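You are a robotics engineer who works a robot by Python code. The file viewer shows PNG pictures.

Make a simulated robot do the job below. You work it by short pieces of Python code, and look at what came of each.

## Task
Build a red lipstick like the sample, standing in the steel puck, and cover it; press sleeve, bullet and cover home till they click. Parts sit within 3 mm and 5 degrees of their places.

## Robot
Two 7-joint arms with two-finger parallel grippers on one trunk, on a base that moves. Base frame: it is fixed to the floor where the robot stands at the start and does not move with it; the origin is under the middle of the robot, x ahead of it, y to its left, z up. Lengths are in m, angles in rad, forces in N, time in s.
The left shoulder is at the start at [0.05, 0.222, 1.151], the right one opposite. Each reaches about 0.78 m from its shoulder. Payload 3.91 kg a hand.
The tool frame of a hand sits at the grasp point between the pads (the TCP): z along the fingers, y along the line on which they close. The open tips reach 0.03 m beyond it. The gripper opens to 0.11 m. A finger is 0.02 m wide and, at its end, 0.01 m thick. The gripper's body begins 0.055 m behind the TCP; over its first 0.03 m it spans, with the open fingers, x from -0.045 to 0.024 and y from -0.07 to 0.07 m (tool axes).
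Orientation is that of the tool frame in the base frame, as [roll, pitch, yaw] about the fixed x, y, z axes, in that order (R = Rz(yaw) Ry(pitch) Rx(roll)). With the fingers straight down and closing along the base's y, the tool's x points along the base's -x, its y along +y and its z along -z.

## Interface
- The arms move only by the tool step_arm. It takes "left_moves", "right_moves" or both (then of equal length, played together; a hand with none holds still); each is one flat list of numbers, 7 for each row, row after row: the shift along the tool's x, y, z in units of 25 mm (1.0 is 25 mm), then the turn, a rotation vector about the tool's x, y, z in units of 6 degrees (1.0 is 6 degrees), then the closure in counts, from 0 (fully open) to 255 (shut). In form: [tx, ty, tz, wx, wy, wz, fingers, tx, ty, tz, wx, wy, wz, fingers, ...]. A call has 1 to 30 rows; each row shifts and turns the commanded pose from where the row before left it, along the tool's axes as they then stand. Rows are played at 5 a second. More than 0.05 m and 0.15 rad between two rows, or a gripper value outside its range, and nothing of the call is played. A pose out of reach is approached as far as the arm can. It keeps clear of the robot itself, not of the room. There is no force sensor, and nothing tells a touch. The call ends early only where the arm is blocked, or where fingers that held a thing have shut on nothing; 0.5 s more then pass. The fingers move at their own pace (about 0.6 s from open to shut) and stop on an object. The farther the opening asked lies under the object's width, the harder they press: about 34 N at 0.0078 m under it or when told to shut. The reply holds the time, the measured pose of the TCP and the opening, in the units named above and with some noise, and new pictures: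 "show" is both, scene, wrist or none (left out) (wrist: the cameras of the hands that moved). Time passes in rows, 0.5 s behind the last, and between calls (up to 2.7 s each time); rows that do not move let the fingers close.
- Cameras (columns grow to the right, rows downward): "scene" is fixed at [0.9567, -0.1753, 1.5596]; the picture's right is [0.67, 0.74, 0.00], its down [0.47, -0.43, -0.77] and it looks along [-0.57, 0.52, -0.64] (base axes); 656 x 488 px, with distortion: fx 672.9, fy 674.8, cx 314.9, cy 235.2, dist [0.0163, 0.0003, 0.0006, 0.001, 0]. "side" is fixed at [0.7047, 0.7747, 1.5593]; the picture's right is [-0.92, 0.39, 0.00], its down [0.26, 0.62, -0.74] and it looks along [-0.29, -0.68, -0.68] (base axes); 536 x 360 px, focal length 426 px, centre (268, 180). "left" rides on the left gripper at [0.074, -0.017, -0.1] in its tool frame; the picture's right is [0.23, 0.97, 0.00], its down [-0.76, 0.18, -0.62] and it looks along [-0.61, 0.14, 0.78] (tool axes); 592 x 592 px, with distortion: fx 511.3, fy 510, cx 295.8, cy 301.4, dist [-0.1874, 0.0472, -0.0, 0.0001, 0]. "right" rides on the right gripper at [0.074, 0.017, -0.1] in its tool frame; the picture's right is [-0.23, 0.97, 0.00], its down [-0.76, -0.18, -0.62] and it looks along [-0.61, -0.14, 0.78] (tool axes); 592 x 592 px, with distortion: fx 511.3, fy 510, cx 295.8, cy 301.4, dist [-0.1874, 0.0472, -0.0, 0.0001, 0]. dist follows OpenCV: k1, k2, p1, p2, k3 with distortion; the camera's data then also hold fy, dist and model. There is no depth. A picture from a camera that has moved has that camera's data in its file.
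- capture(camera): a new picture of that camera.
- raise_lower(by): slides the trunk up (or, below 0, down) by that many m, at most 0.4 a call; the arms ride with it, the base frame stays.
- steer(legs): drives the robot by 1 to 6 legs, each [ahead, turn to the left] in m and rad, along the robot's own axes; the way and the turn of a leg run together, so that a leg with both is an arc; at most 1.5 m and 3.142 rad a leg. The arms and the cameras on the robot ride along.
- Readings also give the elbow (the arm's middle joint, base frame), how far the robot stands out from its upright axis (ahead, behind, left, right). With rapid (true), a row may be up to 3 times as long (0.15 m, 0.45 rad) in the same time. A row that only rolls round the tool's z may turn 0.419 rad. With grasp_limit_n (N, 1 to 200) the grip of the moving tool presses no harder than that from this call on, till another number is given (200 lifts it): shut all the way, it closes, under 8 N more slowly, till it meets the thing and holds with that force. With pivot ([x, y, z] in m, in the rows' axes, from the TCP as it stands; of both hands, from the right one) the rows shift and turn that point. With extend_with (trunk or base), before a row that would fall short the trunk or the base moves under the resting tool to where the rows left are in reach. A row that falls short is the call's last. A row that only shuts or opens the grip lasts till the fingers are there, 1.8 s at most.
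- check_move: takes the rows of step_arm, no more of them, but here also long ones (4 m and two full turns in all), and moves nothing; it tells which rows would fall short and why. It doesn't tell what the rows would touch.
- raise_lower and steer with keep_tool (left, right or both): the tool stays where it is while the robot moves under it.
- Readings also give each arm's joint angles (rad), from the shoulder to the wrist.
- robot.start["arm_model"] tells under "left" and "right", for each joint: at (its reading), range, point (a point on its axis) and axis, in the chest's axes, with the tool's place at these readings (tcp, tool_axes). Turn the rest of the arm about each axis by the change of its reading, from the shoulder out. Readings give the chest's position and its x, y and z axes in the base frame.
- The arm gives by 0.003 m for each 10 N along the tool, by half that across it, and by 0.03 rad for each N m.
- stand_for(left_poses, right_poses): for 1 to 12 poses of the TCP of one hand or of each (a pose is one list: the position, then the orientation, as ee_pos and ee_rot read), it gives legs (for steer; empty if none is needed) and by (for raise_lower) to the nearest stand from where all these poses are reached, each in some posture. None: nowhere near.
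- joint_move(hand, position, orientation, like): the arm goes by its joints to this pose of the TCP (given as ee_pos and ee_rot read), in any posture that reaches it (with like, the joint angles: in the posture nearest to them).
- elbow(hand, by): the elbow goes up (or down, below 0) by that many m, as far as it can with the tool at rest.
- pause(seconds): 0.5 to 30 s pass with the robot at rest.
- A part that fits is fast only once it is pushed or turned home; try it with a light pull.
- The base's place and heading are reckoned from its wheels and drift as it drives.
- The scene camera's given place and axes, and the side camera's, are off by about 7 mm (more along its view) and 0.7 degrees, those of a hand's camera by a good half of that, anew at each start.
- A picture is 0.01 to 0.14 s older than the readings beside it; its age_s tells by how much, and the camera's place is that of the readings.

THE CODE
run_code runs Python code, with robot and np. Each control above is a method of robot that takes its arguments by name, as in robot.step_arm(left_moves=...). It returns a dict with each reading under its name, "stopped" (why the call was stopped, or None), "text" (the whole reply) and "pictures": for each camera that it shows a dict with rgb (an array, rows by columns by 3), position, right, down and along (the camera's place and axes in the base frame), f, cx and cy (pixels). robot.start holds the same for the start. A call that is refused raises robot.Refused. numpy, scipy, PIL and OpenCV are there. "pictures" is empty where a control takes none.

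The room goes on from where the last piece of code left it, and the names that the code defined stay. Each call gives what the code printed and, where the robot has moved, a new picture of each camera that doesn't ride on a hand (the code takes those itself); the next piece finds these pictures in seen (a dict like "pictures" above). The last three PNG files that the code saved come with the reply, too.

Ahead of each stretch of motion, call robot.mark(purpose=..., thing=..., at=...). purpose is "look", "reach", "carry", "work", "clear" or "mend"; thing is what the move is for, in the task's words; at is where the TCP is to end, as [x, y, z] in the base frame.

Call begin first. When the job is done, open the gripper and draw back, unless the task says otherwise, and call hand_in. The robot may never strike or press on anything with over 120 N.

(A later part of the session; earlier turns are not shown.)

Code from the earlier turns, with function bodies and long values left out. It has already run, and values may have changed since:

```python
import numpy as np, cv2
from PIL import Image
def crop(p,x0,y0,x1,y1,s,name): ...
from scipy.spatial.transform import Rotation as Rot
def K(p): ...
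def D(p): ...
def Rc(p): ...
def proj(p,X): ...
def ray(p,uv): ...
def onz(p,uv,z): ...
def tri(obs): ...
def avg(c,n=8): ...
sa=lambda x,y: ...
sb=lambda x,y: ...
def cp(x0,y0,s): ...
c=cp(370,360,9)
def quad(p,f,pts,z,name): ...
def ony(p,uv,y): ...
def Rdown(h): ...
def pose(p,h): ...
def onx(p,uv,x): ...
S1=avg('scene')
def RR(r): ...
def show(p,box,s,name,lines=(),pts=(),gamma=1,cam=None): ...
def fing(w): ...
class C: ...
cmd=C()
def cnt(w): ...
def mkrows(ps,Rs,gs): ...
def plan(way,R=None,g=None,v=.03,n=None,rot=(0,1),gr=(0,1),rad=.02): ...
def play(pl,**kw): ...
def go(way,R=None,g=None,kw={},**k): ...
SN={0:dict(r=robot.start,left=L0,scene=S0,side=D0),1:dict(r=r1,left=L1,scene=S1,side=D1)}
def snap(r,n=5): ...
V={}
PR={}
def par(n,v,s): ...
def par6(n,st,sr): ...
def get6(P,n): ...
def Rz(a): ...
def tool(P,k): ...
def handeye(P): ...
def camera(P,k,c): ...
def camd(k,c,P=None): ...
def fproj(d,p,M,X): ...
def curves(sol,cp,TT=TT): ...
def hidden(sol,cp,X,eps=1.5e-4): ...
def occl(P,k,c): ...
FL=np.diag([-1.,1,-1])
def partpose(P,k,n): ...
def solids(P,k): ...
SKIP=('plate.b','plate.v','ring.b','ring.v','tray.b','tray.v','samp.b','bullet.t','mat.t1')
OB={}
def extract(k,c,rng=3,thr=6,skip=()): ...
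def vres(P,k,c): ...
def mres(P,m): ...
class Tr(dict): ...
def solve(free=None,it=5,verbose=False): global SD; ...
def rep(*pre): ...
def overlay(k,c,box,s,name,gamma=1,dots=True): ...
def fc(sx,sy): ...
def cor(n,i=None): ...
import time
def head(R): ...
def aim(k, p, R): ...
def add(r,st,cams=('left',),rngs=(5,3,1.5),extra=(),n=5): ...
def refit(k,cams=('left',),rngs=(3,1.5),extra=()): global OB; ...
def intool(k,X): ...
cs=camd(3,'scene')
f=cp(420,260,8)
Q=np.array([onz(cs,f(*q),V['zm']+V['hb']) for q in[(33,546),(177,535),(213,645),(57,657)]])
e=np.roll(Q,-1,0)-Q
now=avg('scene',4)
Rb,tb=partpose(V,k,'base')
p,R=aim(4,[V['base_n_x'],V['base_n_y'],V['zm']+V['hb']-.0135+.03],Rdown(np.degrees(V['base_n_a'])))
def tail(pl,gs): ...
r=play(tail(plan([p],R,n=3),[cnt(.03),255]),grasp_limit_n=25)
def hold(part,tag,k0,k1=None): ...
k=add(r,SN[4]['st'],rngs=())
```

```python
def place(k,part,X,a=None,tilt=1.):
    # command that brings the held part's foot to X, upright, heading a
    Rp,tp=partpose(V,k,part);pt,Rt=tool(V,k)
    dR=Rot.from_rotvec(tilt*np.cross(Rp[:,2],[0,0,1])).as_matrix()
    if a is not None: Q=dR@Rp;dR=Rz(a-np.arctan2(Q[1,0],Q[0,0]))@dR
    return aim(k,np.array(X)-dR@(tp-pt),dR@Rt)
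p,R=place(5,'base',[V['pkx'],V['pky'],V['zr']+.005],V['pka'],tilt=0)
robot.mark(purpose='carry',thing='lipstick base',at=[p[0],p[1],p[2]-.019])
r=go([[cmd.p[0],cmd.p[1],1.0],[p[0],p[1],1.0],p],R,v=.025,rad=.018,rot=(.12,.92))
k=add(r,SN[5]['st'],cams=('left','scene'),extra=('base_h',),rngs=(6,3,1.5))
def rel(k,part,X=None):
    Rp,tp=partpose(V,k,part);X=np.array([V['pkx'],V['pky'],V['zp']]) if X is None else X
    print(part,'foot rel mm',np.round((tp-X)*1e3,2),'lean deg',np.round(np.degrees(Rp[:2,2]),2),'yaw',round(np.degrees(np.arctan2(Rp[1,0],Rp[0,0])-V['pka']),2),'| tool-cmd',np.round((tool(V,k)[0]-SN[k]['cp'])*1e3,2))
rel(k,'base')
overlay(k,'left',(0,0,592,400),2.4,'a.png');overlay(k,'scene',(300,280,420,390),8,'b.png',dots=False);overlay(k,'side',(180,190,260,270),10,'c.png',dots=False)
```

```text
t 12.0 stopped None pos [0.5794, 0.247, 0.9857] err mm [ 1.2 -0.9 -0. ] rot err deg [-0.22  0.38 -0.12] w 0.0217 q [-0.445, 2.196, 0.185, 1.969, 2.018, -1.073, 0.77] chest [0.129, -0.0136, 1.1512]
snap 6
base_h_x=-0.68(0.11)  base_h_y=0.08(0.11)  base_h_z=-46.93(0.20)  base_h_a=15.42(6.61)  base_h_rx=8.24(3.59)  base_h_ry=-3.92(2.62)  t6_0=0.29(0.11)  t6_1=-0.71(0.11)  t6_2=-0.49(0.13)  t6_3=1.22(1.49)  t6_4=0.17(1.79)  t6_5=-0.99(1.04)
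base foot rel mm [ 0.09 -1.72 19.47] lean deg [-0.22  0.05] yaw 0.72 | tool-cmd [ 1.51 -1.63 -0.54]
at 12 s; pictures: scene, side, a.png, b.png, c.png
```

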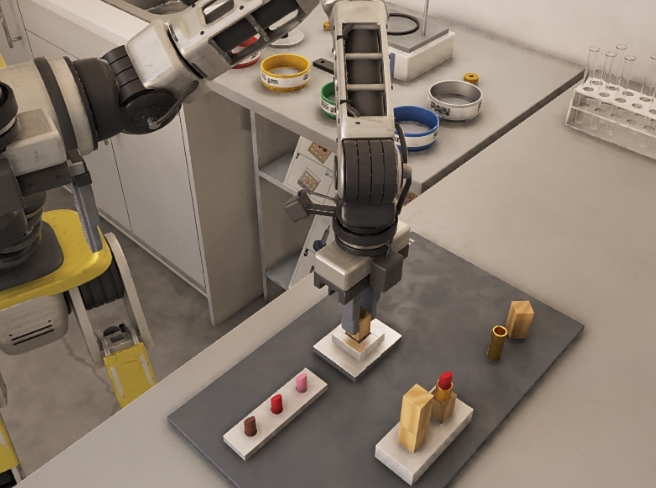

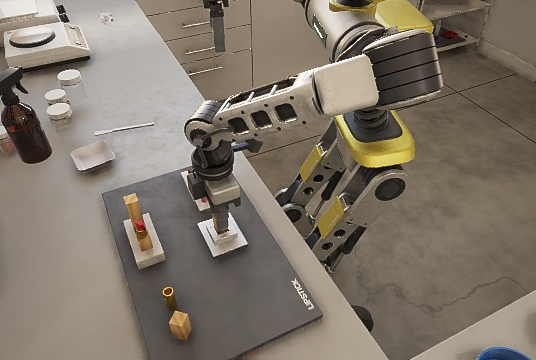

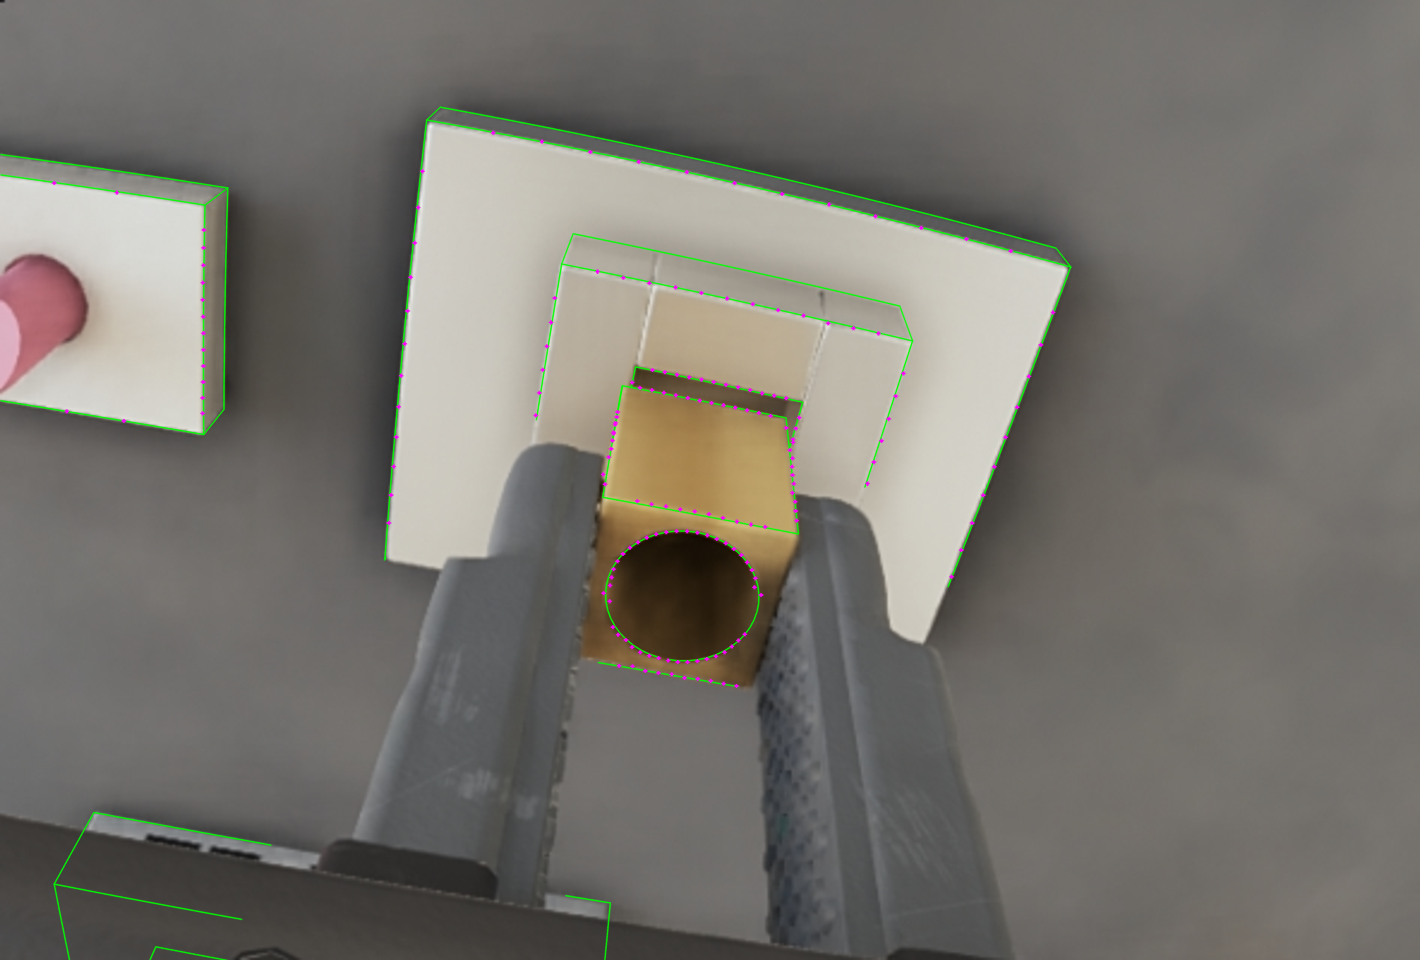

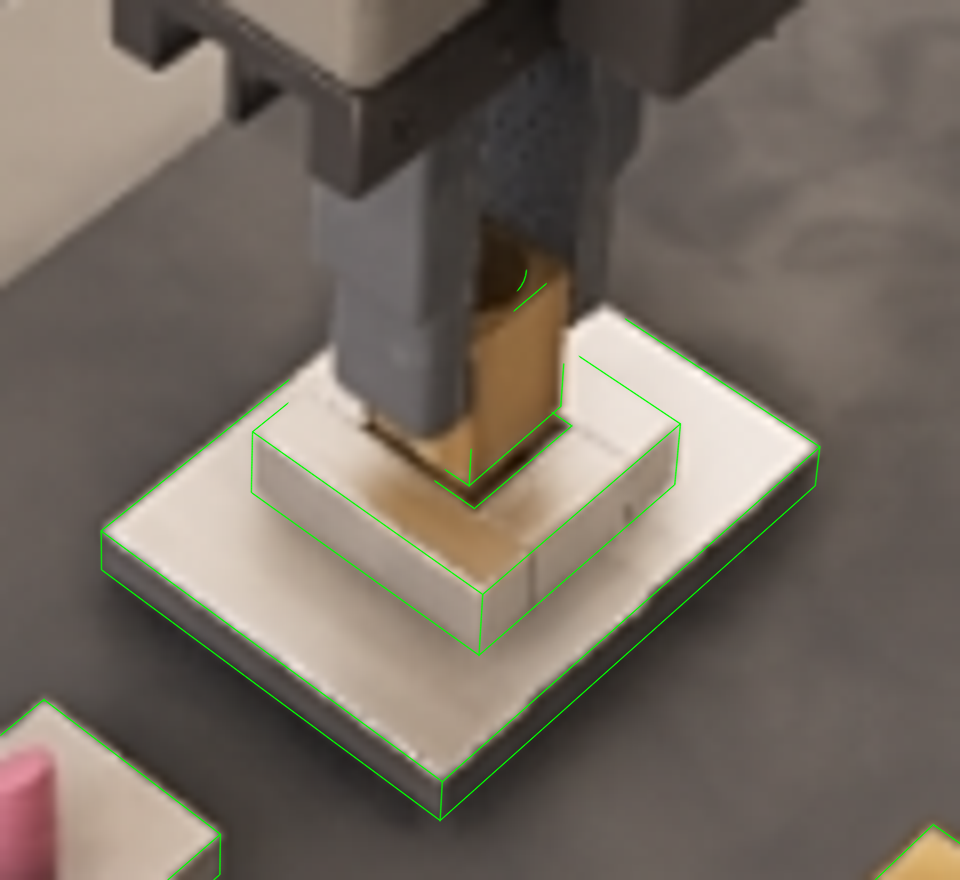

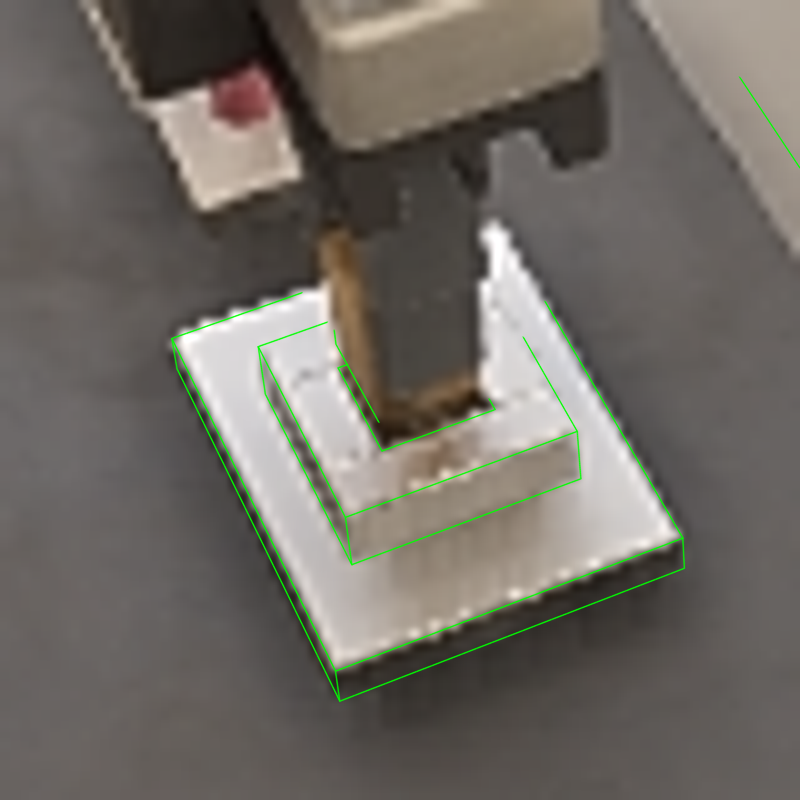

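```python
_solids=solids
def solids(P,k):
    s=_solids(P,k);q=partpose(P,k,'sleeve')
    if q: s+=[('cup','circ',*q,(P['ri'],P['hs']))]
    return s
par('ri',.0066,.002);V['hs']=.0449;V['rs']=.0084
V['mthx']=.1392;V['mtx']=.6287
SKIP=SKIP+('mat.','stand.b')
def full(n=2,rng=2):
    for i in range(n):
        for v in list(OB): extract(*v,rng=(rng if i==0 else 1.5) if v[1]=='left' else 1.)
        solve(it=4)
for n in('base_h_a','base_h_rx'): PR[n]=(0,.005)
t0=time.time();full(3);print(time.time()-t0);rep('');rel(6,'base')
for k_ in range(2,7): print(k_,np.round((tool(V,k_)[0]-SN[k_]['cp'])*1e3,2),np.round(np.degrees(Rot.from_matrix(tool(V,k_)[1]@SN[k_]['cR'].T).as_rotvec()),2))
k=add(r,SN[6]['st']);rel(k,'base');del OB[k,'left']
overlay(6,'left',(220,110,400,300),6,'a.png');overlay(5,'left',(410,240,570,400),6,'b.png')
```

```text
8.156247615814209
he0=0.39(0.28)  he1=4.10(0.23)  he2=-3.04(0.39)  he3=3.21(1.11)  he4=6.71(1.27)  he5=7.65(1.48)  scene0=-1.76(1.52)  scene1=6.86(1.36)  scene2=-1.87(1.61)  scene3=-6.35(1.43)  scene4=-0.61(1.45)  scene5=-7.40(1.79)  side0=-2.88(1.87)  side1=-2.58(1.54)  side2=-5.10(2.31)  side3=6.36(2.53)  side4=-0.40(2.52)  side5=2.18(1.86)  t0_0=0.50(1.68)  t0_1=-1.14(1.71)  t0_2=0.66(1.81)  t0_3=-0.74(4.55)  t0_4=-0.87(4.98)  t0_5=-1.02(4.49)  t1_0=-0.40(0.42)  t1_1=0.02(0.40)  t1_2=-0.33(0.45)  t1_3=0.73(1.32)  t1_4=0.73(1.44)  t1_5=-1.32(0.99)  t2_0=-0.36(0.30)  t2_1=0.16(0.30)  t2_2=0.55(0.25)  t2_3=-1.18(1.28)  t2_4=0.30(1.38)  t2_5=0.77(1.04)  pkx=578.14(0.32)  pky=247.79(0.29)  pka=62.45(1.89)  trx=586.80(0.47)  try=108.53(0.46)  tra=63.52(2.75)  sdx=720.28(0.42)  sdy=206.66(0.37)  sda=67.54(2.32)  smx=721.74(0.47)  smy=182.44(0.43)  sma=59.95(5.81)  mtx=630.00(50.00)  mty=235.00(50.00)  mta=69.81(100.00)  plx=34.88(0.08)  ply=44.92(0.09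)  zm=909.82(0.18)  zp=918.87(0.20)  zr=932.84(0.20)  rg=23.31(0.05)  ho=11.53(0.04)  trhx=17.95(0.07)  trhy=64.74(0.15)  zt=919.42(0.26)  sdhx=24.88(0.08)  sdhy=55.01(0.12)  zs=930.69(0.23)  hw=10.89(0.03)  hsm=78.44(0.40)  mthx=145.00(20.00)  mthy=230.00(20.00)  hb=31.47(0.12)  rb=8.77(0.03)  hc=45.24(0.14)  rs=8.39(0.03)  hs=44.63(0.12)  fx=9.45(0.11)  fo=0.51(0.14)  base_m_x=649.56(0.32)  base_m_y=374.74(0.30)  base_m_a=-742.49(4.41)  cover_m_x=699.28(0.37)  cover_m_y=412.28(0.36)  cover_m_a=-689.57(3.66)  sleeve_m_x=703.41(0.35)  sleeve_m_y=359.11(0.31)  t3_0=-0.56(0.29)  t3_1=-0.34(0.30)  t3_2=1.05(0.24)  t3_3=-0.75(1.48)  t3_4=-0.64(1.57)  t3_5=-0.31(1.35)  base_n_x=647.61(0.30)  base_n_y=309.64(0.27)  base_n_a=-616.50(3.59)  base_n_z=909.73(0.10)  t4_0=0.54(0.27)  t4_1=0.24(0.27)  t4_2=-0.29(0.22)  t4_3=0.22(1.21)  t4_4=0.97(1.38)  t4_5=1.25(0.96)  t5_0=1.20(0.27)  t5_1=0.39(0.27)  t5_2=-0.45(0.23)  t5_3=1.28(1.30)  t5_4=0.47(1.57)  t5_5=-0.27(1.04)  base_h_x=-0.78(0.18)  base_h_y=-0.01(0.10)  base_h_z=-46.91(0.28)  base_h_a=1.64(3.41)  base_h_rx=6.13(2.25)  base_h_ry=0.65(2.59)  t6_0=-0.41(0.29)  t6_1=-0.45(0.30)  t6_2=-0.61(0.27)  t6_3=0.40(1.64)  t6_4=0.14(1.84)  t6_5=-0.54(1.34)  ri=6.46(0.03)
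base foot rel mm [ 0.11 -1.78 19.31] lean deg [0.03 0.23] yaw 0.01 | tool-cmd [ 0.81 -1.37 -0.65]
2 [-1.16 -0.14 -1.85] [-0.04 -0.09  0.27]
3 [ 0.07  1.24 -1.05] [0.05 0.07 0.19]
4 [-0.21  0.01 -0.49] [0.36 0.18 0.14]
5 [ 0.74  0.15 -1.24] [-0.    0.36 -0.15]
6 [ 0.81 -1.37 -0.65] [-0.19  0.39 -0.15]
snap 7
t7_0=-0.43(0.11)  t7_1=-0.46(0.11)  t7_2=-0.58(0.12)  t7_3=0.41(1.49)  t7_4=-0.06(1.80)  t7_5=-0.51(1.00)
base foot rel mm [ 0.09 -1.79 19.34] lean deg [0.02 0.23] yaw 0.02 | tool-cmd [ 0.79 -1.38 -0.62]
at 12 s; pictures: a.png, b.png
```

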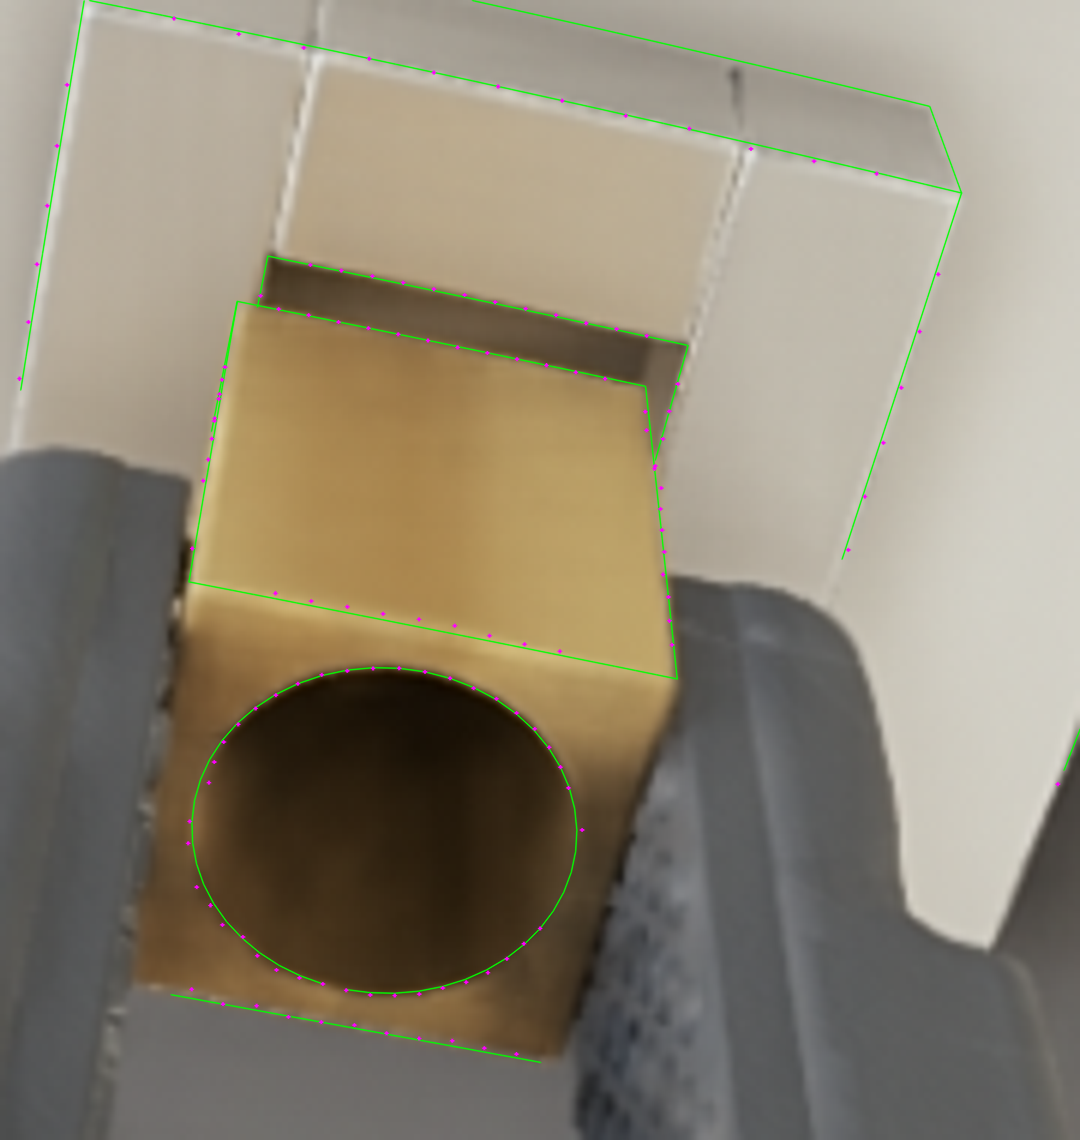

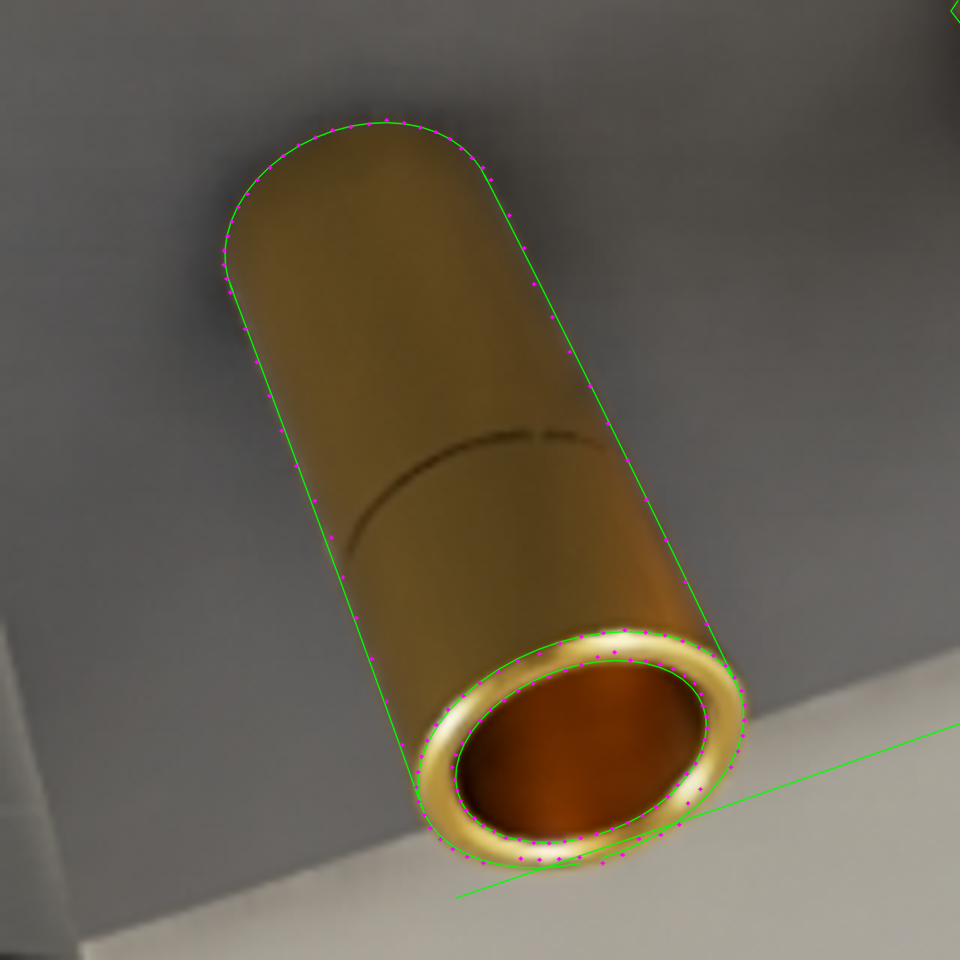

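```python
p,R=place(7,'base',[V['pkx'],V['pky'],V['zr']+.002],None,tilt=0)
r=go([p],R,n=2)
k=add(r,SN[6]['st']);rel(k,'base')
overlay(k,'left',(220,110,400,300),6,'a.png')
```

```text
t 12.8 stopped None pos [0.5782, 0.249, 0.983] err mm [ 0.1 -0.7  0.6] rot err deg [0.09 0.06 0.28] w 0.0216 q [-0.436, 2.192, 0.171, 1.977, 2.004, -1.065, 0.782] chest [0.129, -0.0138, 1.1512]
snap 8
t8_0=-0.62(0.11)  t8_1=0.12(0.11)  t8_2=-0.21(0.13)  t8_3=-0.16(1.45)  t8_4=0.14(1.80)  t8_5=-0.62(1.00)
base foot rel mm [-1.04  1.01 17.01] lean deg [-0.3  -0.04] yaw 0.41 | tool-cmd [-0.51 -0.59  0.42]
at 13 s; pictures: scene, side, a.png
```

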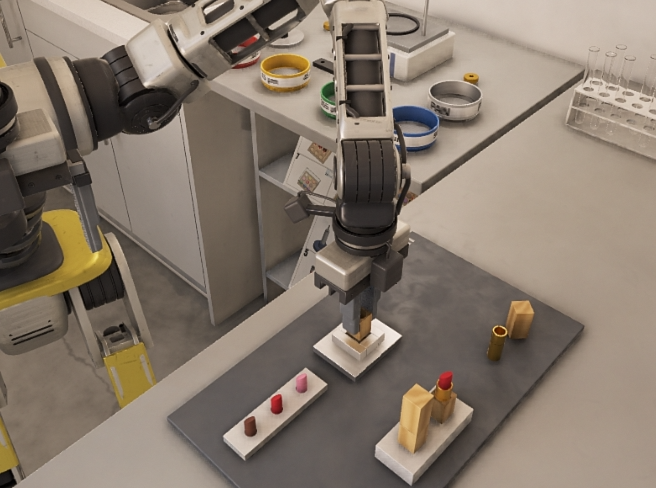

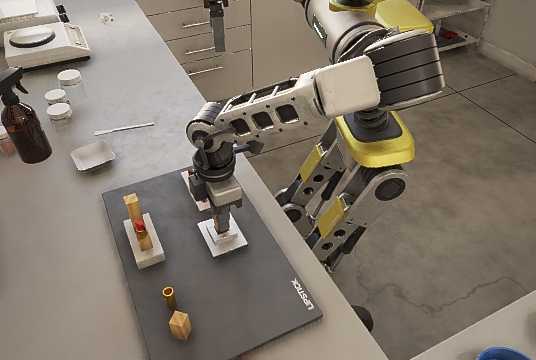

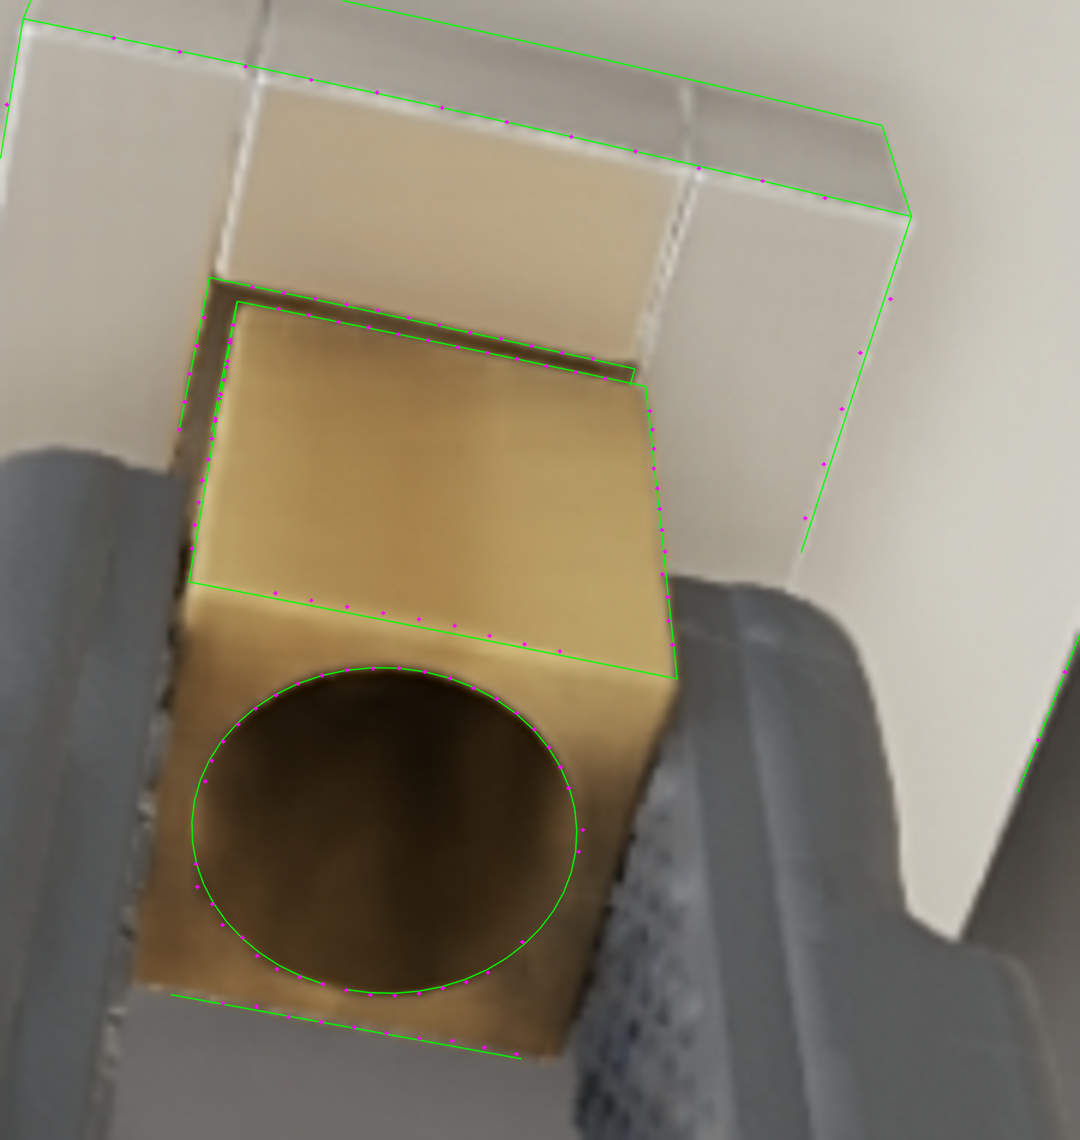

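```python
r=go([cmd.p+[.0007,-.0007,-.002]],n=3)
k=add(r,SN[6]['st']);rel(k,'base')
overlay(k,'left',(220,110,400,300),6,'a.png')
```

```text
t 14.0 stopped None pos [0.5792, 0.2486, 0.9807] err mm [ 0.4 -0.4  0.3] rot err deg [0.09 0.06 0.23] w 0.0216 q [-0.449, 2.194, 0.176, 1.974, 2.004, -1.061, 0.78] chest [0.129, -0.0136, 1.1511]
snap 9
t9_0=-0.87(0.10)  t9_1=-0.34(0.11)  t9_2=0.21(0.13)  t9_3=-0.15(1.48)  t9_4=0.12(1.80)  t9_5=-0.32(1.00)
base foot rel mm [-0.29  0.15 15.12] lean deg [-0.3  -0.04] yaw 0.37 | tool-cmd [-0.46 -0.75  0.54]
at 14 s; pictures: scene, side, a.png
```

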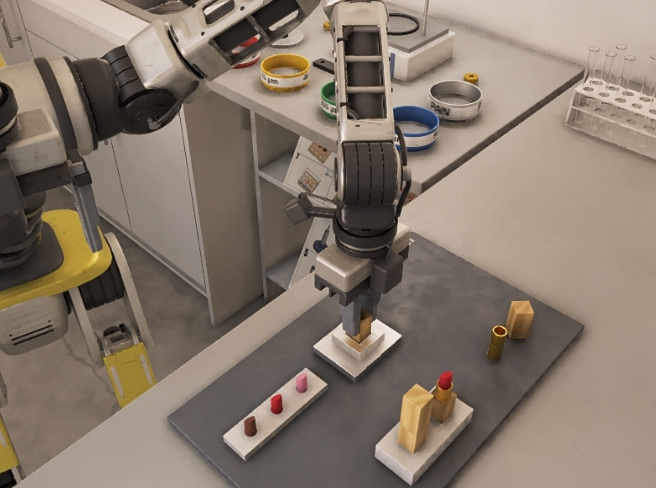

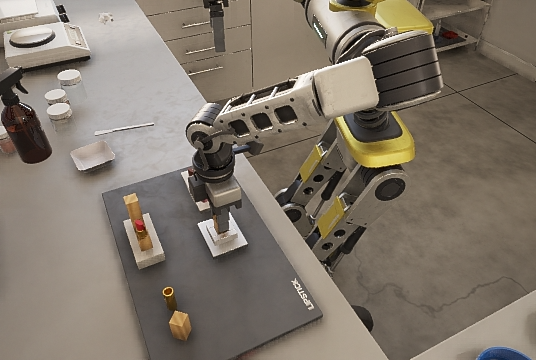

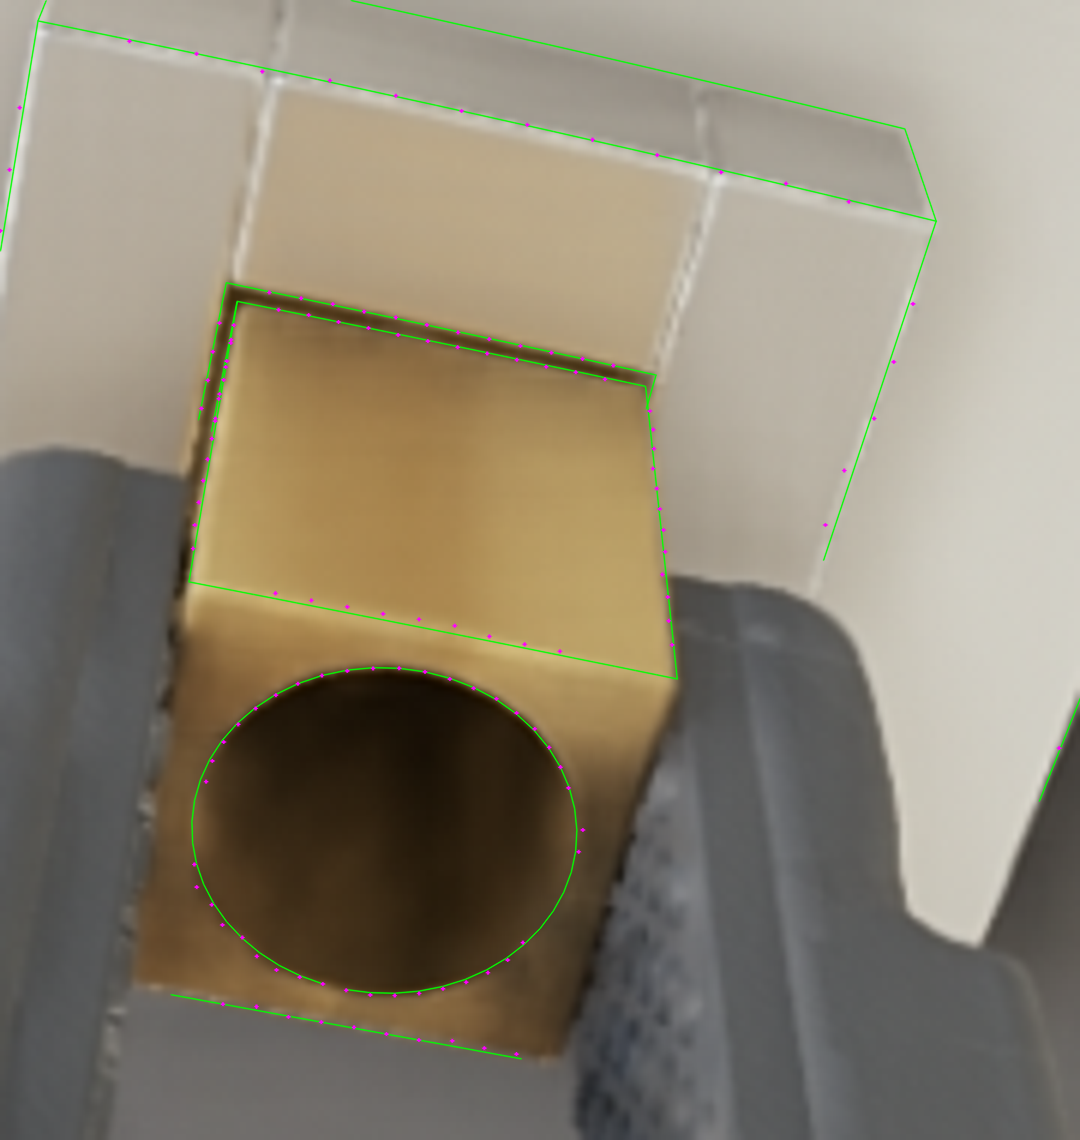

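```python
r=go([cmd.p+[.0002,-.0001,-.006]],n=3)
k=add(r,SN[6]['st']);rel(k,'base')
if tool(V,k)[0][2]-cmd.p[2]<.002:
    r=go([cmd.p+[0,0,-.0105]],n=3)
    k=add(r,SN[6]['st']);rel(k,'base')
overlay(k,'left',(150,60,470,320),4,'a.png');overlay(k,'scene',(300,280,420,390),8,'b.png',dots=False)
```

```text
t 14.8 stopped None pos [0.579, 0.2479, 0.9733] err mm [ 0.  -1.  -1.1] rot err deg [0.08 0.17 0.23] w 0.0216 q [-0.475, 2.196, 0.182, 1.97, 1.995, -1.044, 0.785] chest [0.1288, -0.0136, 1.1512]
snap 10
t10_0=-0.10(0.09)  t10_1=-0.23(0.11)  t10_2=0.83(0.12)  t10_3=-0.51(1.52)  t10_4=-0.34(1.80)  t10_5=-0.63(1.06)
base foot rel mm [ 0.21 -0.47  8.35] lean deg [-0.21 -0.01] yaw 0.35 | tool-cmd [-0.09 -1.24 -0.23]
t 15.6 stopped None pos [0.5783, 0.2465, 0.9665] err mm [-0.7 -2.4  2.6] rot err deg [0.09 0.06 0.23] w 0.0217 q [-0.496, 2.194, 0.18, 1.97, 1.981, -1.023, 0.791] chest [0.1283, -0.0139, 1.1513]
snap 11
t11_0=0.51(0.08)  t11_1=0.91(0.11)  t11_2=0.71(0.11)  t11_3=0.91(1.62)  t11_4=-0.14(1.67)  t11_5=-0.59(1.14)
base foot rel mm [ 0.2  -0.65  1.43] lean deg [-0.31 -0.1 ] yaw 0.35 | tool-cmd [-0.18 -1.5   3.34]
at 16 s; pictures: scene, side, a.png, b.png
```

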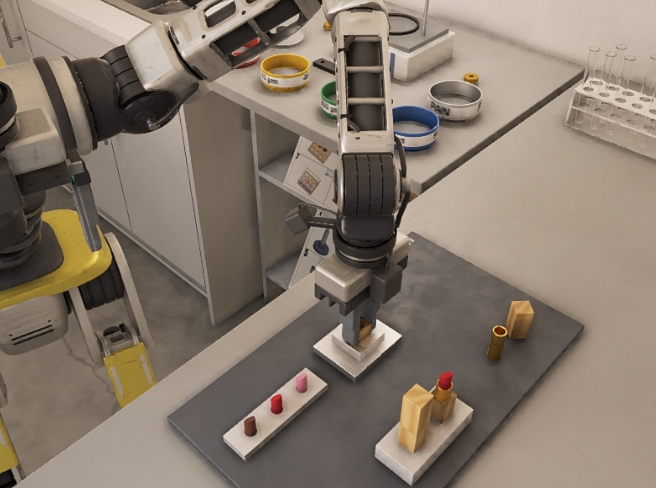

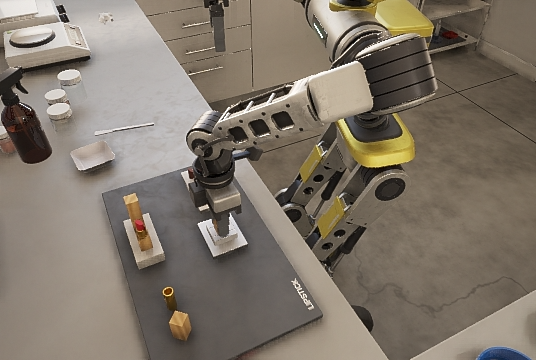

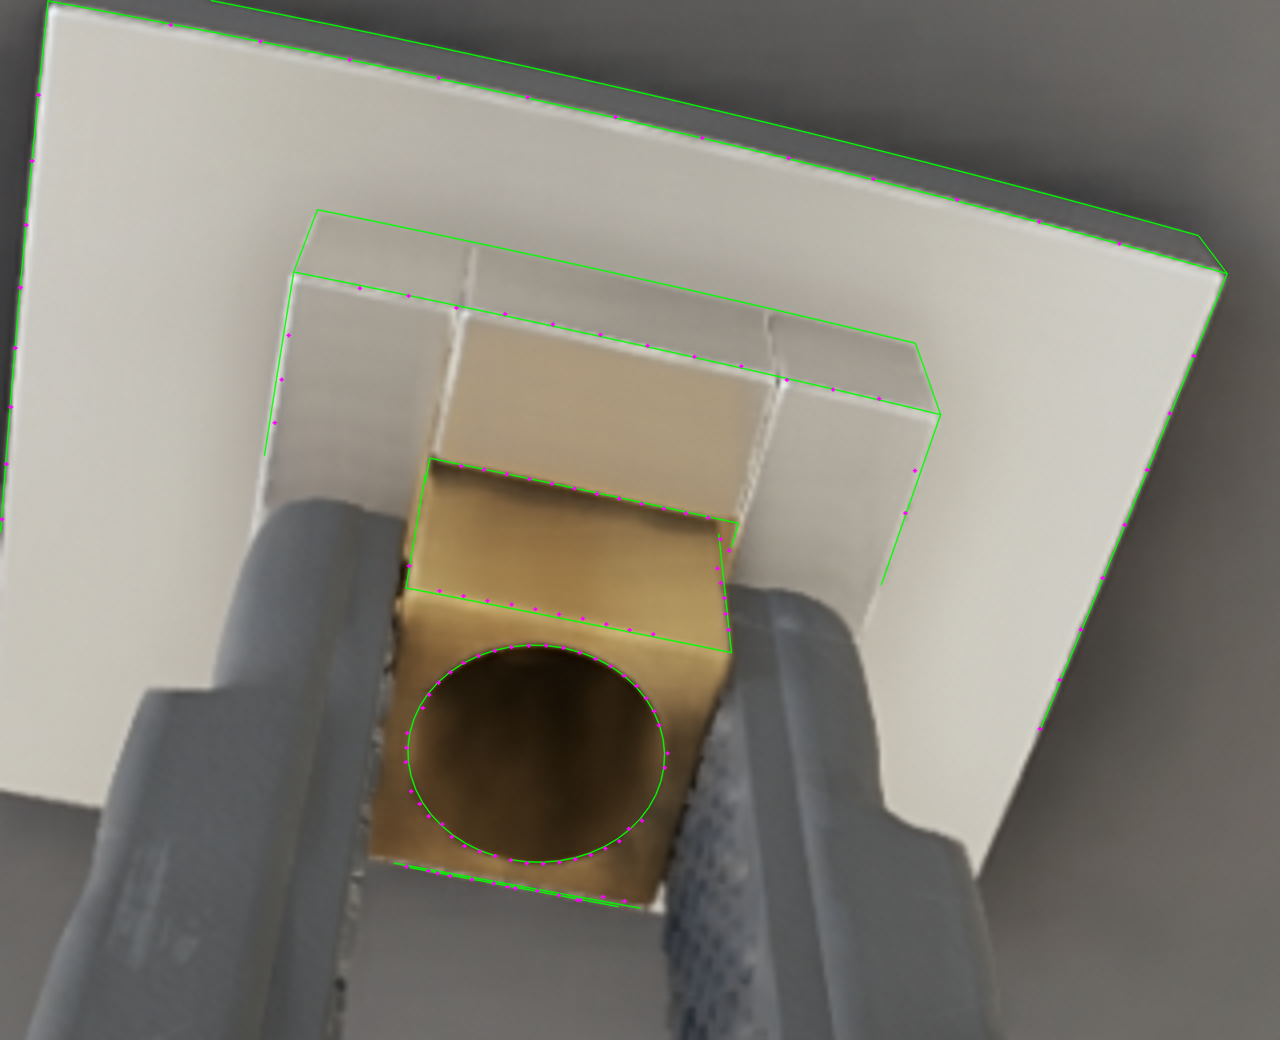

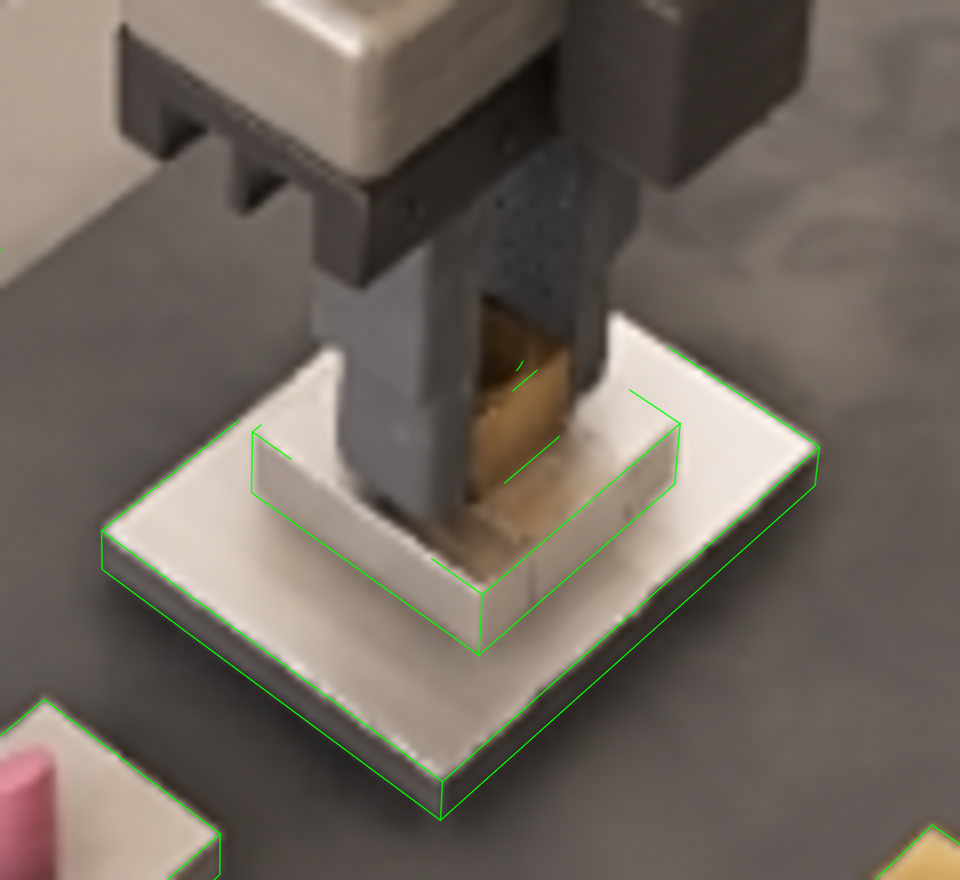

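```python
robot.mark(purpose='clear',thing='lipstick base',at=[cmd.p[0],cmd.p[1],1.0])
p0=cmd.p.copy();g=cnt(.034)
r=play(([p0+[0,.0004,z] for z in(.003,.003,.008,.022,.036)],[cmd.R]*5,[255,g,g,g,g]))
for n,v,s in(('x',V['pkx'],.001),('y',V['pky'],.001),('z',V['zp']+.0012,.001),('a',V['pka'],.03)): par('base_p_'+n,v,s)
st=dict(SN[6]['st'],base='p')
k=add(r,st,cams=('left','scene'),extra=('base_p',));rel(k,'base')
overlay(k,'left',(150,20,470,320),4,'a.png')
# the open sample, in the start pictures
SN[-1]=dict(SN[1]);SN[-1]['st']=dict(base='s',sleeve='s',bullet='s');par6('t-1_',1e-6,1e-6)
for i in range(6): par(f't-1_{i}',V[f't1_{i}'],1e-6)
c_=np.array([V['sdx'],V['sdy'],0])+Rz(V['sda'])@[0,.025,0]
print(c_, tri([(camd(1,'scene'),c(672,222)),(camd(1,'side'),cp(115,160,10)(250,688))]))
par('ru',.006,.001);par('hu',.03,.005);par('su',.7,.3)
for pt,z in(('base',V['zs']+.0005),('sleeve',V['zs']+.004),('bullet',V['zs']+.038)):
    for n,v,s in(('x',c_[0],.001),('y',c_[1],.001),('z',z,.003)): par(f'{pt}_s_{n}',v,s)
par('base_s_a',V['pka'],.01);par('bullet_s_a',V['pka'],.5)
_s2=solids
def solids(P,k): return [s for s in _s2(P,k) if not(k==-1 and s[0]=='o')]
overlay(-1,'scene',(415,360,475,430),14,'b.png',dots=False);overlay(-1,'side',(120,205,170,265),14,'c.png',dots=False)
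```

```text
t 17.4 stopped None pos [0.5805, 0.2477, 0.9988] err mm [ 1.5 -1.6 -1.1] rot err deg [-0.02  0.05  0.23] w 0.0337 q [-0.41, 2.194, 0.195, 1.957, 2.035, -1.115, 0.763] chest [0.129, -0.0136, 1.1511]
snap 12
base_p_x=578.42(0.12)  base_p_y=247.24(0.06)  base_p_z=920.18(0.23)  base_p_a=47.08(4.94)  t12_0=0.18(0.09)  t12_1=0.19(0.09)  t12_2=0.81(0.11)  t12_3=-0.16(0.98)  t12_4=-0.71(1.31)  t12_5=-2.08(0.52)
base foot rel mm [ 0.28 -0.55  1.3 ] lean deg [0. 0.] yaw -0.88 | tool-cmd [ 1.69 -1.41 -0.26]
[0.7186 0.2316 0.    ] (array([0.7194, 0.2321, 0.9801]), [array([0.6, 0.4]), array([ 0.3, -0.2])])
at 17 s; pictures: scene, side, a.png, b.png, c.png
```

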